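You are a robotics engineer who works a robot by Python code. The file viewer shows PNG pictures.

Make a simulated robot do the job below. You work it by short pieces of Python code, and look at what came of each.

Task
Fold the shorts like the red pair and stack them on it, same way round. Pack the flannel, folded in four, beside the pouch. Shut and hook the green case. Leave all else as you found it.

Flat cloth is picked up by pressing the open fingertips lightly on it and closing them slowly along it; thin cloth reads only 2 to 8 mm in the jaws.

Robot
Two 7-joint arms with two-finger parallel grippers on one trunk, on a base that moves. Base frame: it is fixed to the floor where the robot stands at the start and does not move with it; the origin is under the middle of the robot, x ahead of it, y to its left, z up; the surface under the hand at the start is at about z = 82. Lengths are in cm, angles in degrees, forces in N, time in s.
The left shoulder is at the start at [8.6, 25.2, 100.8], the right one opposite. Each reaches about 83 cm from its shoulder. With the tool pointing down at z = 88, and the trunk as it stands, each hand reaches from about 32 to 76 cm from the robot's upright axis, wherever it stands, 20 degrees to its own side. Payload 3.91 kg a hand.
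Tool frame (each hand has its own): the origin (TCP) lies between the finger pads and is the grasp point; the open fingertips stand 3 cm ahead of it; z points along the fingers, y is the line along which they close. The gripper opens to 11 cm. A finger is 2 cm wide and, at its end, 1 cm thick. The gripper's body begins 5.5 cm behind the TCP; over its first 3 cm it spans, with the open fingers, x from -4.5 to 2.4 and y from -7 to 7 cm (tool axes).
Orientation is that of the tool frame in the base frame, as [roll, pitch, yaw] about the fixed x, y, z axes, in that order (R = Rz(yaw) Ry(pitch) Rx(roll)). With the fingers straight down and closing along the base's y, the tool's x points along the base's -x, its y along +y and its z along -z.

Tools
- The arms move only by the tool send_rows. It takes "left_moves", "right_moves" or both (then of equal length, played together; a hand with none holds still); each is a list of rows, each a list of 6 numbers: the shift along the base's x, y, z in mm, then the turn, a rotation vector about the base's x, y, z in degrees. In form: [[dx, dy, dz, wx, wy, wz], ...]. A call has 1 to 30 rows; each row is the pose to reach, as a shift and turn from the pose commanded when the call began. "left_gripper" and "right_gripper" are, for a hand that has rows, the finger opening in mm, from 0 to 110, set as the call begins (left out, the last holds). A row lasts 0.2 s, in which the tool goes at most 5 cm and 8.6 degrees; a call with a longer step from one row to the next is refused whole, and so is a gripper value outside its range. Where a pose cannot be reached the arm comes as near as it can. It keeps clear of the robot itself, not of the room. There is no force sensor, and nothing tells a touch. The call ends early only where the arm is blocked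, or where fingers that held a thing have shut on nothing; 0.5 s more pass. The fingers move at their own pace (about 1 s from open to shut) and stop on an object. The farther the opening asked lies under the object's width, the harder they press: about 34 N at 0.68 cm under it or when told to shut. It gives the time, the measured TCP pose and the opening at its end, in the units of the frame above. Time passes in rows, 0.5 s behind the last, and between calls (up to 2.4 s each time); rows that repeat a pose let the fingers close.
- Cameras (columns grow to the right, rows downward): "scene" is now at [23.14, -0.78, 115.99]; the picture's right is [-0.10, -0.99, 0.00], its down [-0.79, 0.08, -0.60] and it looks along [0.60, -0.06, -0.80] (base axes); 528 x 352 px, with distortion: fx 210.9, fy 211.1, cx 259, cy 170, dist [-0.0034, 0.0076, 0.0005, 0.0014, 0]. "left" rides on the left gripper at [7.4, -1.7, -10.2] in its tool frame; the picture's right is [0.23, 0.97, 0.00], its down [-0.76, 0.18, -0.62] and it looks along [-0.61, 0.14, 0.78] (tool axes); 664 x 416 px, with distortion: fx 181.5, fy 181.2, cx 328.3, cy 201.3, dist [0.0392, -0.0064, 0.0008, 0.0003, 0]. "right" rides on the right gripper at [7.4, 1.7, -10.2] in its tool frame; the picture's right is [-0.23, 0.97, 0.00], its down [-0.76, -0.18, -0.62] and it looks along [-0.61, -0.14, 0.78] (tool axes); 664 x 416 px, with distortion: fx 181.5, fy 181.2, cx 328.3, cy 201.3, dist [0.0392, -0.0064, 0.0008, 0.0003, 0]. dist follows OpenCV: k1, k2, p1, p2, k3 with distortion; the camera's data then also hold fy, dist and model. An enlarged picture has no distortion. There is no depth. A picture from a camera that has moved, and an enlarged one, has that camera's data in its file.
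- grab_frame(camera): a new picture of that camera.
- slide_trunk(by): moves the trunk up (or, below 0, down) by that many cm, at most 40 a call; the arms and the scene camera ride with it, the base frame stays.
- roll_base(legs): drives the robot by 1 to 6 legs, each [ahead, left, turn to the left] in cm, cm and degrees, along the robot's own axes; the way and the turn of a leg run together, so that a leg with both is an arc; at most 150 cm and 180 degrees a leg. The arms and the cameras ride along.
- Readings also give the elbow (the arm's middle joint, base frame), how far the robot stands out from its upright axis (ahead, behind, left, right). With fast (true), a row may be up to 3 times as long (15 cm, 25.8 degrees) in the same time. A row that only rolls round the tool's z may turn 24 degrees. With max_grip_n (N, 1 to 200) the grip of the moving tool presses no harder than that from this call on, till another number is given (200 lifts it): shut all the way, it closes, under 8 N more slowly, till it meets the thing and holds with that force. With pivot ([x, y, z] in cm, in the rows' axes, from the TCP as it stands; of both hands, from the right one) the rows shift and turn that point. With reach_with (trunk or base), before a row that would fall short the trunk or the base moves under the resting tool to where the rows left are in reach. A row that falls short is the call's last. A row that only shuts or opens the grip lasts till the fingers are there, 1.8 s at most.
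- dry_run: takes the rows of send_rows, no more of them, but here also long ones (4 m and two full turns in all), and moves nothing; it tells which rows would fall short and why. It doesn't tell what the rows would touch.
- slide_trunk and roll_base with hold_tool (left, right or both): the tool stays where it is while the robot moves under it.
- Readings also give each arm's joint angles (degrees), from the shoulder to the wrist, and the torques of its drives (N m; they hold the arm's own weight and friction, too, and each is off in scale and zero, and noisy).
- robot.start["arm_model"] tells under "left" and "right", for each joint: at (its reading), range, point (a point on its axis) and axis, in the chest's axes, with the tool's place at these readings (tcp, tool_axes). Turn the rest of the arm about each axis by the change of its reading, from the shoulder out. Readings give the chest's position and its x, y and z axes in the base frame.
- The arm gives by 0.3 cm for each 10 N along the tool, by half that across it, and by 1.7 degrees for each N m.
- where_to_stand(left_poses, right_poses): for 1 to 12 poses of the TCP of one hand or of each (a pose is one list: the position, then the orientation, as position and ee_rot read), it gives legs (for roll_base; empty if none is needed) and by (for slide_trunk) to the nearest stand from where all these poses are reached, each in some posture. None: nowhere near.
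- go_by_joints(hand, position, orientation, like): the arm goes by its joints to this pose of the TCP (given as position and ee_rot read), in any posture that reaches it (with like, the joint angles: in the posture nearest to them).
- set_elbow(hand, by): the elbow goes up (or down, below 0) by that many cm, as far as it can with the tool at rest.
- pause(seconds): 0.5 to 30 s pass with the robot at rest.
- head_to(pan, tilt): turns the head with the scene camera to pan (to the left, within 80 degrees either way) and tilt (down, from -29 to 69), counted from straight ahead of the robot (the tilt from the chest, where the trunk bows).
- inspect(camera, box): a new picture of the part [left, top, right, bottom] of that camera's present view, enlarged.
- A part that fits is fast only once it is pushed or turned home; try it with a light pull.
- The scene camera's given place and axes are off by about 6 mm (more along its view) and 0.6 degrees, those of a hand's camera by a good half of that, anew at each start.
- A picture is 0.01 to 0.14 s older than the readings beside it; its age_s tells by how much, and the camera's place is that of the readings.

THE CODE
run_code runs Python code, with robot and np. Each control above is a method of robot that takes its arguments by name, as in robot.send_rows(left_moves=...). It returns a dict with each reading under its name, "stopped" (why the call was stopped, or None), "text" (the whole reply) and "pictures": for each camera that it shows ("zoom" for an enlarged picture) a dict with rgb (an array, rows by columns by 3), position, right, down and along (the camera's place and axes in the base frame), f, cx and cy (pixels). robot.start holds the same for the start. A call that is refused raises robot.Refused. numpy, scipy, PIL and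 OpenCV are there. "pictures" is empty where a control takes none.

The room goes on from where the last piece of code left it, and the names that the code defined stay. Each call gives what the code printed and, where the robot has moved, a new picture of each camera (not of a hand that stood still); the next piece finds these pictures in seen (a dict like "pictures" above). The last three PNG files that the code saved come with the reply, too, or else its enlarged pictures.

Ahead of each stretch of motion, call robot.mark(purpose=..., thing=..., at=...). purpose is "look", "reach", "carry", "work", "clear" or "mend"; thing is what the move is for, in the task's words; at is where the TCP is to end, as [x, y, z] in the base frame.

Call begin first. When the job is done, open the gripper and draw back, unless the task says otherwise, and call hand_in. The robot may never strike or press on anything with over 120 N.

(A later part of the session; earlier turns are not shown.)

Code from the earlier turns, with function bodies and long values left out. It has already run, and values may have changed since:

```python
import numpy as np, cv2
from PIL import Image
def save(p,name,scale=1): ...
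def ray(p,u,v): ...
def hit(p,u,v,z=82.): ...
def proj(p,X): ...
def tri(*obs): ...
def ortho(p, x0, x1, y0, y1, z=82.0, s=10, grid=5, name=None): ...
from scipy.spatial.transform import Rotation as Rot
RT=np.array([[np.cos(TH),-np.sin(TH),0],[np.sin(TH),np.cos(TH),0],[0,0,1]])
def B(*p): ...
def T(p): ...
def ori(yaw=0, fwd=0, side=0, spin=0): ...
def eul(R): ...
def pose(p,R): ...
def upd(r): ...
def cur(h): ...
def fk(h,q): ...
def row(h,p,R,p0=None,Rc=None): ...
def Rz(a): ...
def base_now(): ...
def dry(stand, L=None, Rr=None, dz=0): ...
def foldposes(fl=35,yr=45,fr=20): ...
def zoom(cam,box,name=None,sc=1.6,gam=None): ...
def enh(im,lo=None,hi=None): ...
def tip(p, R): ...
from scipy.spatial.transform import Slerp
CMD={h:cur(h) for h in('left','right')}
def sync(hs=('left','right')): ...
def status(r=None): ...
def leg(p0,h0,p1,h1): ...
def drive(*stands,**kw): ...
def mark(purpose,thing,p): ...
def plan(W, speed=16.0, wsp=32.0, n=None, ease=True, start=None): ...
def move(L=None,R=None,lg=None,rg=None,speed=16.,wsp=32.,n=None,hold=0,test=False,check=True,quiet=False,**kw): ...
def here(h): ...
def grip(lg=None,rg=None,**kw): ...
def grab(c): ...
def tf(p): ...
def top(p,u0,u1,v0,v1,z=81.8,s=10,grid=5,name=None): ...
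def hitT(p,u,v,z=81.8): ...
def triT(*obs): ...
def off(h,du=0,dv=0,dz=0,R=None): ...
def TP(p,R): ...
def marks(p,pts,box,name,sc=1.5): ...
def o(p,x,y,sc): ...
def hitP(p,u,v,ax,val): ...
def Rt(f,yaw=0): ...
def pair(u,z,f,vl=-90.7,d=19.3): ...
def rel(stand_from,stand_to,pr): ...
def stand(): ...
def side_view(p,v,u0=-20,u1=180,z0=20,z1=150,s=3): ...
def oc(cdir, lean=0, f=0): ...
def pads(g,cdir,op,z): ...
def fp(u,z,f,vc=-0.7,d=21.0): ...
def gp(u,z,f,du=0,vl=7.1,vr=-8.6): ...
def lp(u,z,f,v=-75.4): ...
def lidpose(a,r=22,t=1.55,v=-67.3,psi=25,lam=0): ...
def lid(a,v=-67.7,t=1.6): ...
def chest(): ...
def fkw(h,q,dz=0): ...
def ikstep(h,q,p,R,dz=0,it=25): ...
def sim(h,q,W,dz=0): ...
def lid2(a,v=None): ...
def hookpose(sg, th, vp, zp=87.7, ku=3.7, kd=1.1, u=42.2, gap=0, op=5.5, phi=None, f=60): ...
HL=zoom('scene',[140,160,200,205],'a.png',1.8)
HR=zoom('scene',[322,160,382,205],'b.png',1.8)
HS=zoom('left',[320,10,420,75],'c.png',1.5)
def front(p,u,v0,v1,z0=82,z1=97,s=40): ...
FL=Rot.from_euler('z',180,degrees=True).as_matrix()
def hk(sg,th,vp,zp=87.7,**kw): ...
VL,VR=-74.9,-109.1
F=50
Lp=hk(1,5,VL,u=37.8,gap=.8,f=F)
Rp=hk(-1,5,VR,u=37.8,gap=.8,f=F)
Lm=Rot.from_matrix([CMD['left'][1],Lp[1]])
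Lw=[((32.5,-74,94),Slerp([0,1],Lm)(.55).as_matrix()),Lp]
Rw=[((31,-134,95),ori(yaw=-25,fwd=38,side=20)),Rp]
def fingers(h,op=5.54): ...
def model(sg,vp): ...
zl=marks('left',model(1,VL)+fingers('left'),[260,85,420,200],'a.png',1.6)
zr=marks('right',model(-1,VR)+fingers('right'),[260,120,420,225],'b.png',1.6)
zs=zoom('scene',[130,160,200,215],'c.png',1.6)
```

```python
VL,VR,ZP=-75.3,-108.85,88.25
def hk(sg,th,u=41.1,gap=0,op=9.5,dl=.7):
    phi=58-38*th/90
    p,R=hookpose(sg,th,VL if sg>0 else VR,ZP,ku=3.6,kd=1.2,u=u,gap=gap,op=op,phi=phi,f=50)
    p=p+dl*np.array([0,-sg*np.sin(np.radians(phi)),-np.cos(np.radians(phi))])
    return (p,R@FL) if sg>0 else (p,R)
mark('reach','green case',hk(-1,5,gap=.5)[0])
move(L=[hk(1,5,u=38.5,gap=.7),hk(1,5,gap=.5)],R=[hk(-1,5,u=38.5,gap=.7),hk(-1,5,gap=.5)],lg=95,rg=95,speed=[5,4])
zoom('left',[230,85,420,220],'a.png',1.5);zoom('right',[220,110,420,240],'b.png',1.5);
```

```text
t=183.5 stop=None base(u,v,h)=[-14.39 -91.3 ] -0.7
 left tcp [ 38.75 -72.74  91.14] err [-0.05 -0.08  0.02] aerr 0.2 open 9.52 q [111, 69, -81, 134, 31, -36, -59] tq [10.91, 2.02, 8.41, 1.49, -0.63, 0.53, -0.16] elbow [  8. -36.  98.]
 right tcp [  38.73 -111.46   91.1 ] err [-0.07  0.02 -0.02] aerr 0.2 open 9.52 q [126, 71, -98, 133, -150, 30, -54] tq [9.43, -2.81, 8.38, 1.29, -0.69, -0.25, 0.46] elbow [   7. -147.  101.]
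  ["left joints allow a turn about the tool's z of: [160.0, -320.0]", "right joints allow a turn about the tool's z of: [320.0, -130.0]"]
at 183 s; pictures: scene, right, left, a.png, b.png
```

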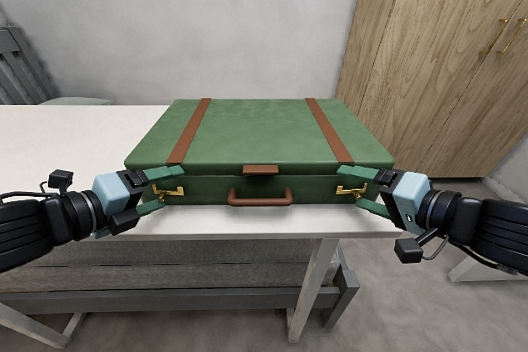

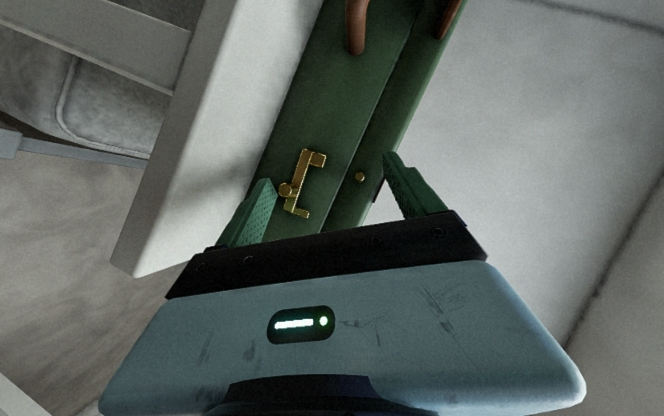

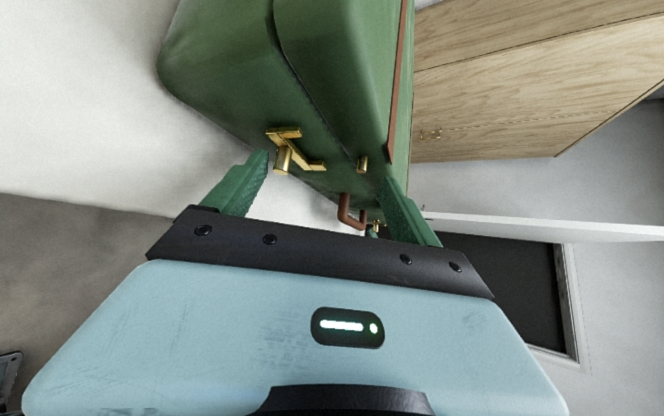

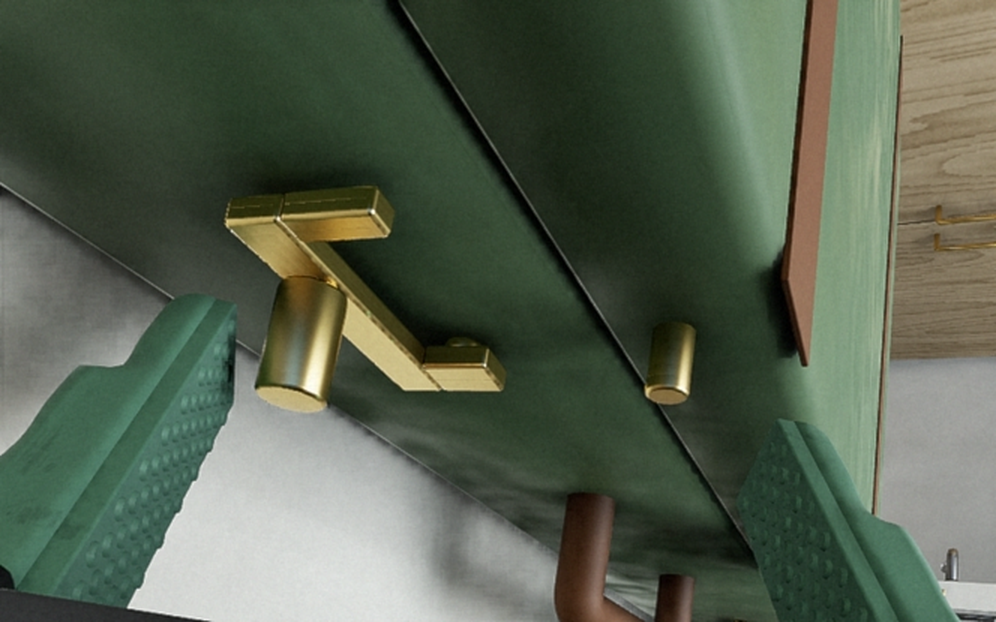

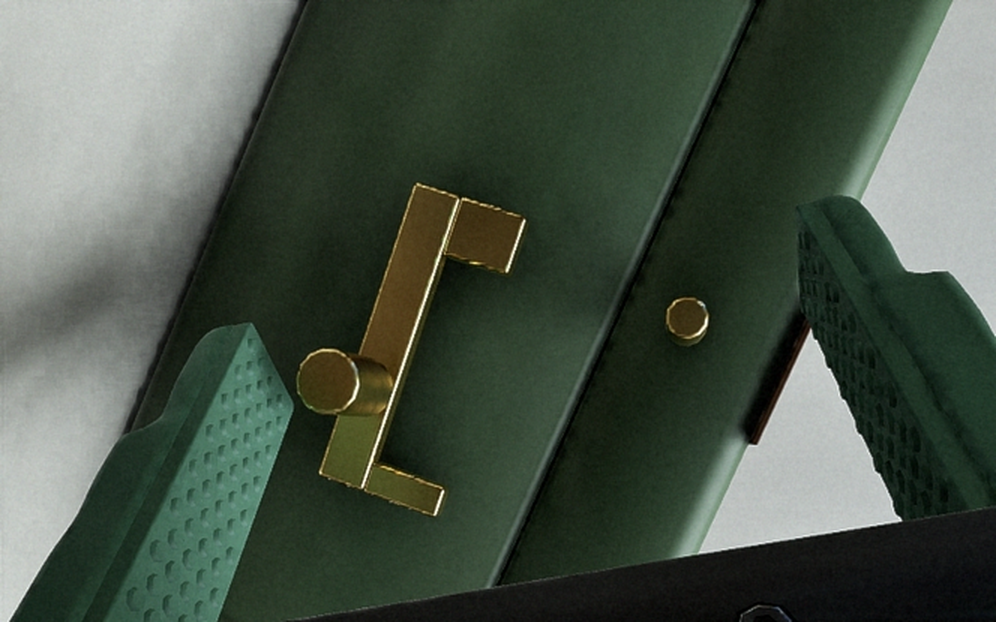

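```python
ths=(8,20,33,46,60)
mark('work','green case',hk(-1,60)[0])
move(L=[hk(1,t) for t in ths],R=[hk(-1,t) for t in ths],speed=3.5,wsp=18)
zoom('left',[230,85,420,220],'a.png',1.5);zoom('right',[220,110,420,240],'b.png',1.5);
```

```text
t=185.5 stop=None base(u,v,h)=[-14.39 -91.3 ] -0.7
 left tcp [ 38.77 -75.31  94.11] err [-0.03  0.02  0.04] aerr 0.7 open 9.55 q [125, 57, -84, 134, 45, -63, -76] tq [12.89, -1.53, 8.91, 0.34, -0.83, 1.13, -0.16] elbow [ 15. -40. 102.]
 right tcp [  38.8  -109.13   94.  ] err [-0.   -0.31 -0.07] aerr 0.6 open 9.59 q [141, 59, -102, 133, -133, 53, -72] tq [11.75, -6.97, 9.22, 0.19, -0.81, -1.3, 0.47] elbow [  12. -144.  106.]
  ["left joints allow a turn about the tool's z of: [120.0, -330.0]", "right joints allow a turn about the tool's z of: [320.0, -120.0]"]
at 186 s; pictures: scene, right, left, a.png, b.png
```

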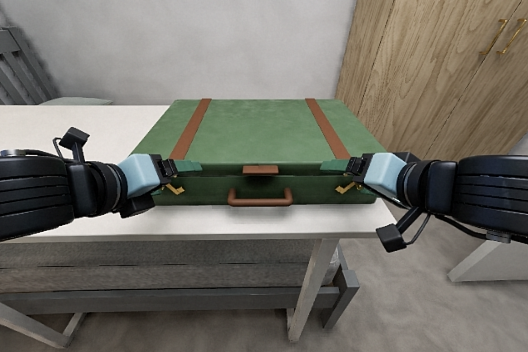

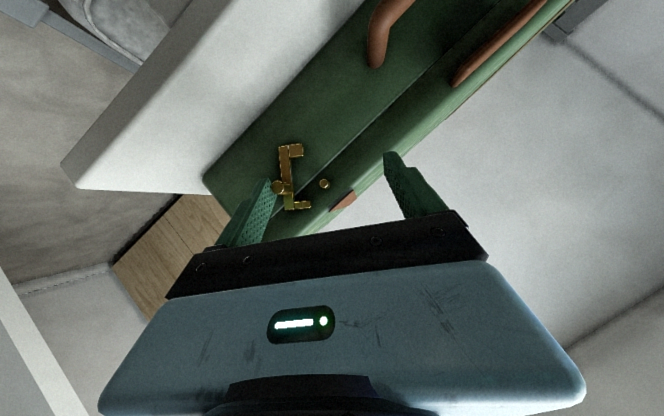

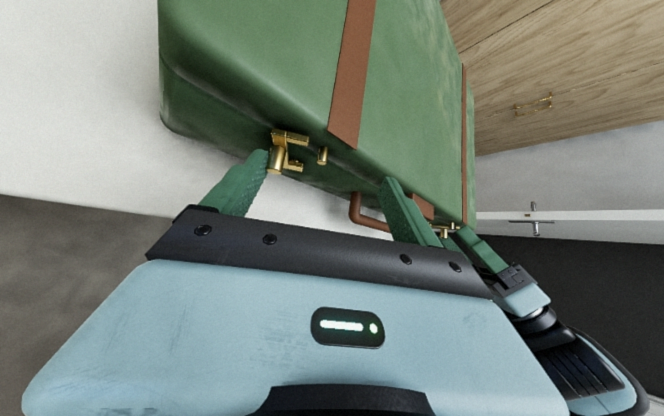

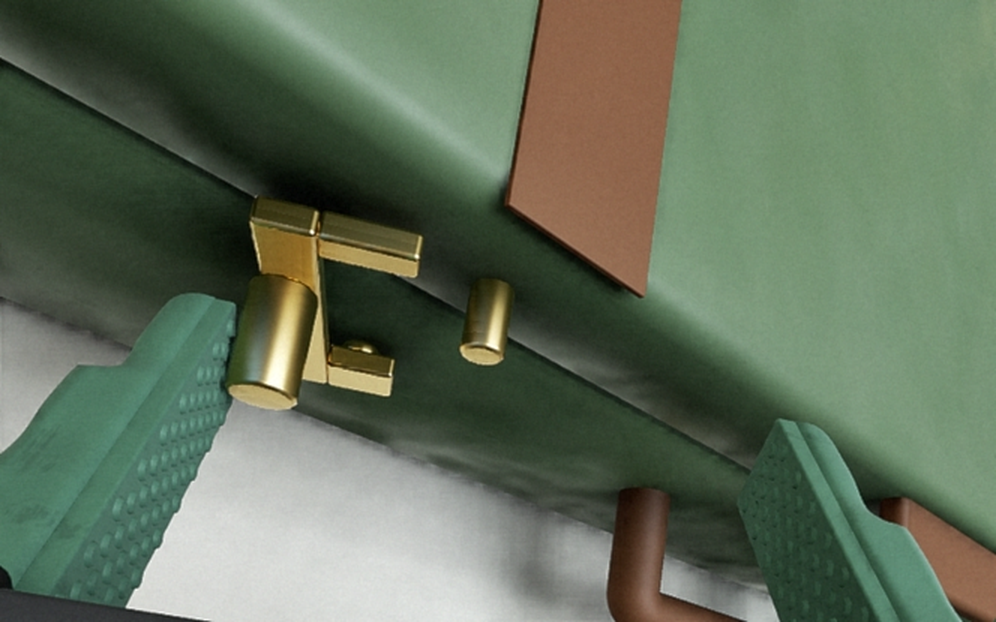

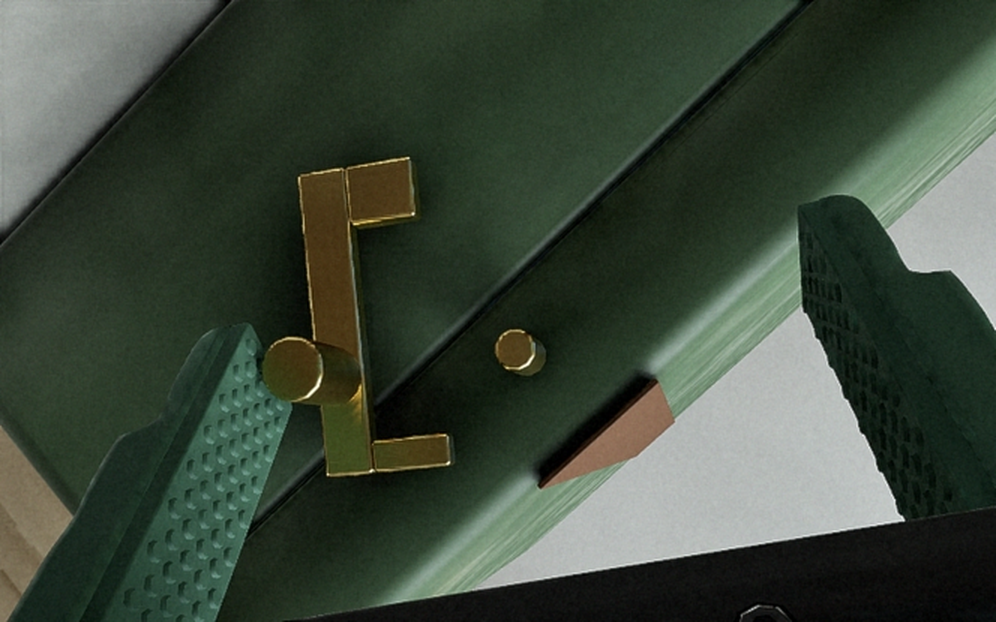

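```python
ths=(72,84,96)
mark('work','green case',hk(-1,96)[0])
move(L=[hk(1,t) for t in ths],R=[hk(-1,t) for t in ths],speed=3,wsp=15)
zoom('left',[230,85,420,220],'a.png',1.5);zoom('right',[220,110,420,240],'b.png',1.5);zoom('scene',[140,140,380,220],'c.png',2.2);
```

```text
t=187.4 stop=None base(u,v,h)=[-14.39 -91.3 ] -0.7
 left tcp [ 38.79 -77.87  94.34] err [-0.01  0.25 -0.05] aerr 0.6 open 9.63 q [132, 47, -88, 132, 48, -77, -80] tq [14.51, -3.33, 9.57, 0.5, -1.07, 1.81, -0.13] elbow [ 19. -44. 105.]
 right tcp [  38.78 -106.32   94.33] err [-0.02 -0.29 -0.06] aerr 0.5 open 9.63 q [146, 48, -104, 132, -130, 67, -75] tq [13.25, -7.02, 9.29, -0.54, -1.38, -1.31, 0.44] elbow [  16. -140.  110.]
  ["left joints allow a turn about the tool's z of: [110.0, -310.0]", "right joints allow a turn about the tool's z of: [310.0, -110.0]"]
at 187 s; pictures: scene, right, left, a.png, b.png, c.png
```

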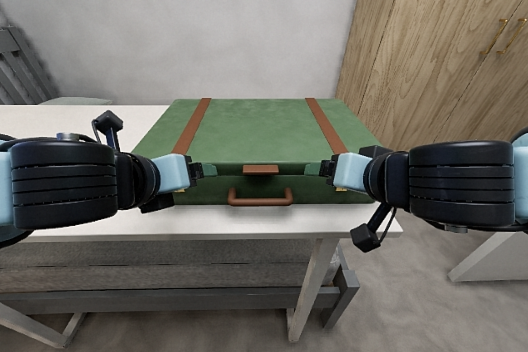

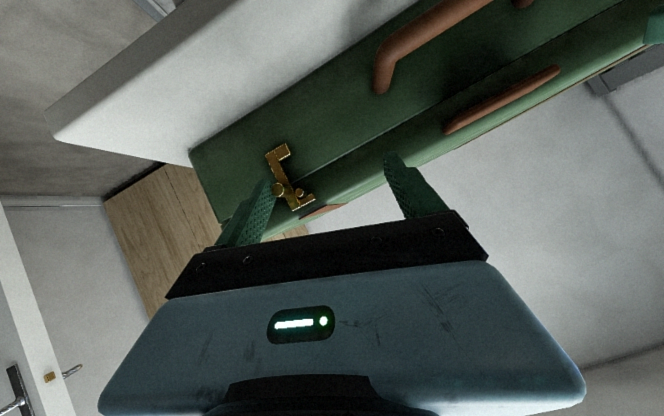

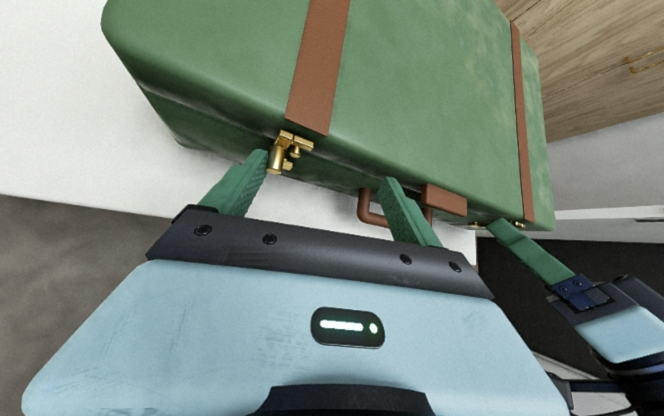

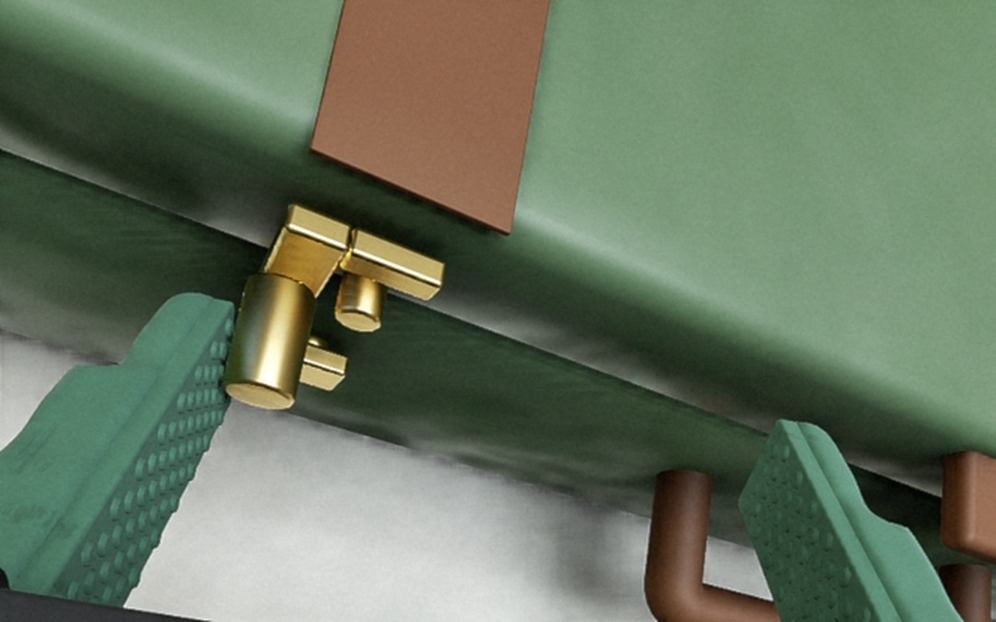

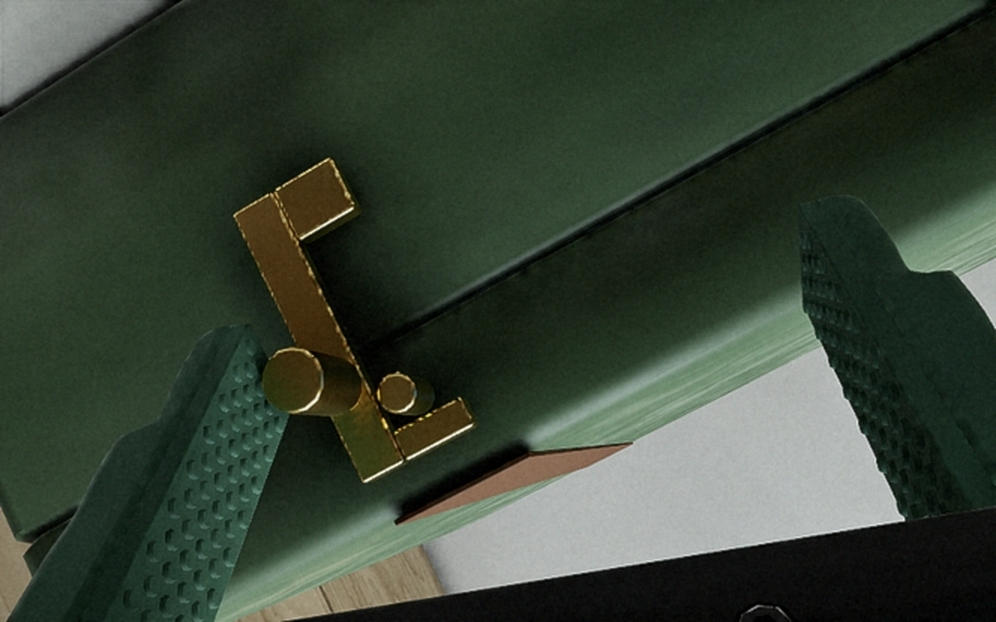

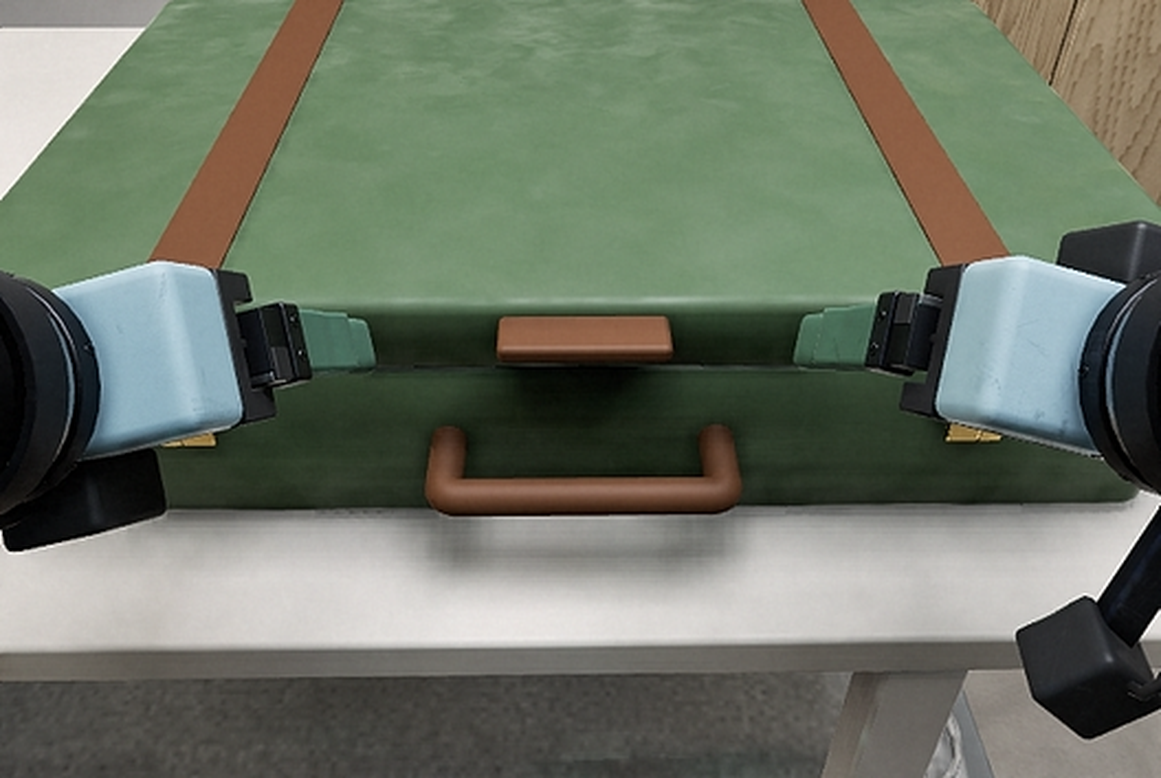

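```python
mark('work','green case',hk(-1,100.5)[0])
move(L=[hk(1,100.5)],R=[hk(-1,100.5)],n=2)
mark('clear','green case',(31,-117,102))
move(L=[hk(1,100.5,gap=1.2),hk(1,100.5,u=38.5,gap=2),((31,-66,102),hk(1,90)[1])],R=[hk(-1,100.5,gap=1.2),hk(-1,100.5,u=38.5,gap=2),((31,-118,102),hk(-1,90)[1])],speed=[4,8,14],lg=110,rg=110)
HL=zoom('scene',[145,155,205,205]); HR=zoom('scene',[315,155,375,205])
Image.fromarray(np.hstack([front(HL,42.3,-82,-67),front(HR,42.3,-117,-102)])).save('a.png')
```

```text
t=188.0 stop=None base(u,v,h)=[-14.39 -91.3 ] -0.7
 left tcp [ 38.84 -78.03  94.21] err [ 0.04  0.46 -0.11] aerr 1.2 open 9.71 q [132, 45, -88, 131, 48, -79, -81] tq [14.68, -6.96, 9.73, 2.09, -0.84, 2.92, -0.12] elbow [ 20. -45. 105.]
 right tcp [  38.84 -106.19   94.19] err [ 0.04 -0.53 -0.13] aerr 0.9 open 9.71 q [147, 46, -104, 131, -129, 68, -76] tq [12.87, -9.0, 10.6, 1.52, -1.19, -2.19, 0.5] elbow [  17. -139.  110.]
  ["left joints allow a turn about the tool's z of: [110.0, -310.0]", "right joints allow a turn about the tool's z of: [310.0, -110.0]"]
Traceback (most recent call last):
  File "code113", line 5, in <module>
    move(L=[hk(1,100.5,gap=1.2),hk(1,100.5,u=38.5,gap=2),((31,-66,102),hk(1,90)[1])],R=[hk(-1,100.5,gap=1.2),hk(-1,100.5,u=38.5,gap=2),((31,-118,102),hk(-1,90)[1])],speed=[4,8,14],lg=110,rg=110)
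    ~~~~^^^^^^^^^^^^^^^^^^^^^^^^^^^^^^^^^^^^^^^^^^^^^^^^^^^^^^^^^^^^^^^^^^^^^^^^^^^^^^^^^^^^^^^^^^^^^^^^^^^^^^^^^^^^^^^^^^^^^^^^^^^^^^^^^^^^^^^^^^^^^^^^^^^^^^^^^^^^^^^^^^^^^^^^^^^^^^^^^^^^^^^^^^
  File "code12", line 61, in move
    if 'every row is in reach' not in t: raise RuntimeError('%d rows: %s'%(N,t))
                                         ^^^^^^^^^^^^^^^^^^^^^^^^^^^^^^^^^^^^^^^
RuntimeError: 10 rows: left hand would fall short: row 7, 8, 9 (row 7: joint 4 at its end (1 is at the shoulder); short by 0.9 cm and 0.0 degrees; another posture of the arm reaches the last pose; with reach_with the robot looks for a place from which the rows are in reach)
right hand would fall short: row 8 (row 8: joint 4 at its end (1 is at the shoulder); short by 1.0 cm and 0.0 degrees; another posture of the arm reaches the last pose; with reach_with the robot looks for a place from which the rows are in reach)
at 188 s; pictures: scene
```

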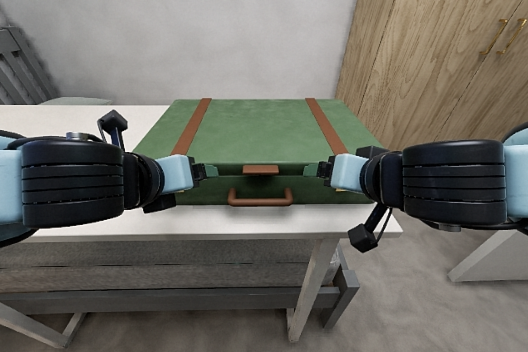

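```python
Le_=((33,-60,106),ori(fwd=35,side=-10)@FL); Re_=((33,-124,106),ori(fwd=35,side=10))
mark('clear','green case',Re_[0])
move(L=[hk(1,100.5,gap=1.2),hk(1,100.5,u=38.6,gap=2),Le_],R=[hk(-1,100.5,gap=1.2),hk(-1,100.5,u=38.6,gap=2),Re_],speed=[4,8,15],lg=110,rg=110)
HL=zoom('scene',[145,155,205,205]); HR=zoom('scene',[315,155,375,205])
Image.fromarray(np.hstack([front(HL,42.3,-82,-67),front(HR,42.3,-117,-102)])).save('a.png')
zoom('scene',[110,85,410,245],'b.png',2);
```

```text
t=190.9 stop=None base(u,v,h)=[-14.39 -91.3 ] -0.7
 left tcp [ 32.89 -60.03 106.07] err [-0.11 -0.03  0.07] aerr 0.3 open 11.00 q [147, 72, -74, 124, 93, -88, -123] tq [9.39, -4.58, 6.76, -1.49, -0.55, 0.48, -0.1] elbow [  6. -35. 107.]
 right tcp [  32.87 -124.06  106.  ] err [-0.13 -0.06 -0.  ] aerr 0.1 open 11.00 q [151, 73, -80, 122, -85, 86, -126] tq [7.92, -7.25, 7.33, -1.65, -0.52, -0.46, 0.33] elbow [   4. -148.  107.]
  ["left joints allow a turn about the tool's z of: [50.0, -290.0]", "right joints allow a turn about the tool's z of: [290.0, -40.0]"]
at 191 s; pictures: scene, right, left, a.png, b.png
```

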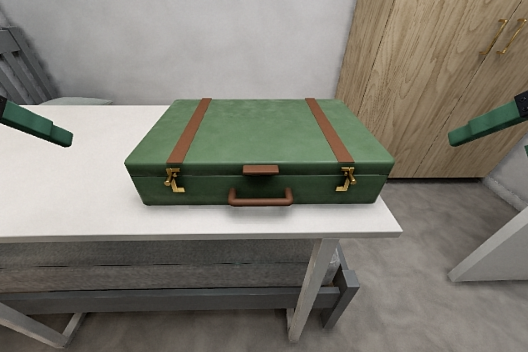

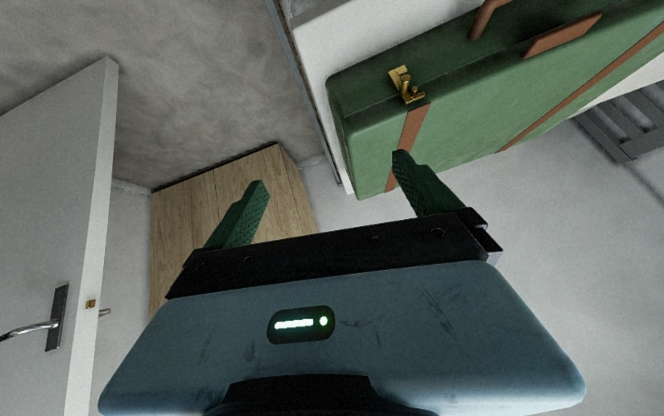

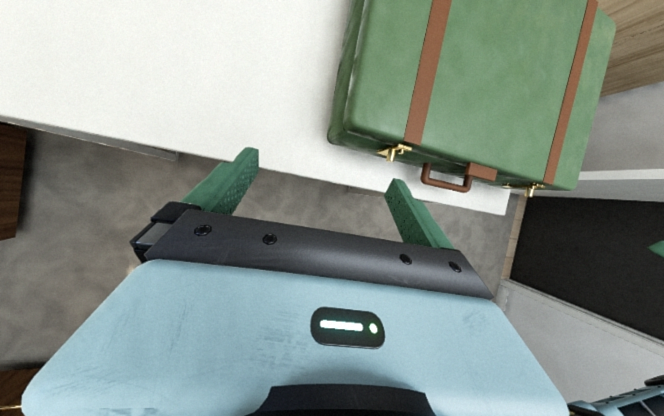

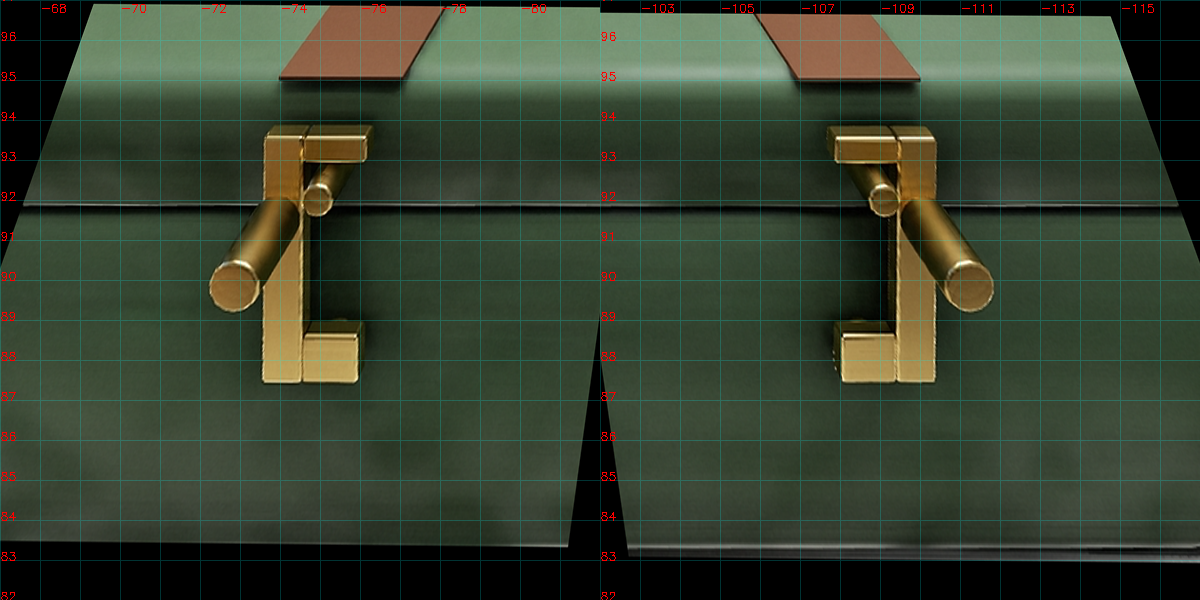

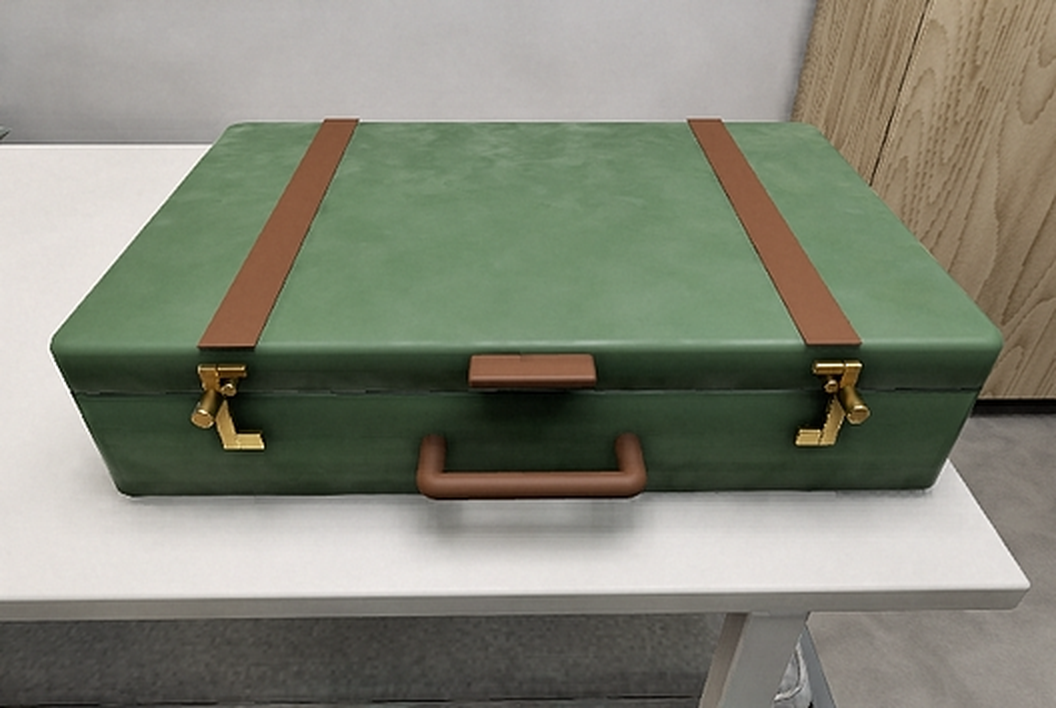

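Request:
hand_in()

```text
Handed in.
```

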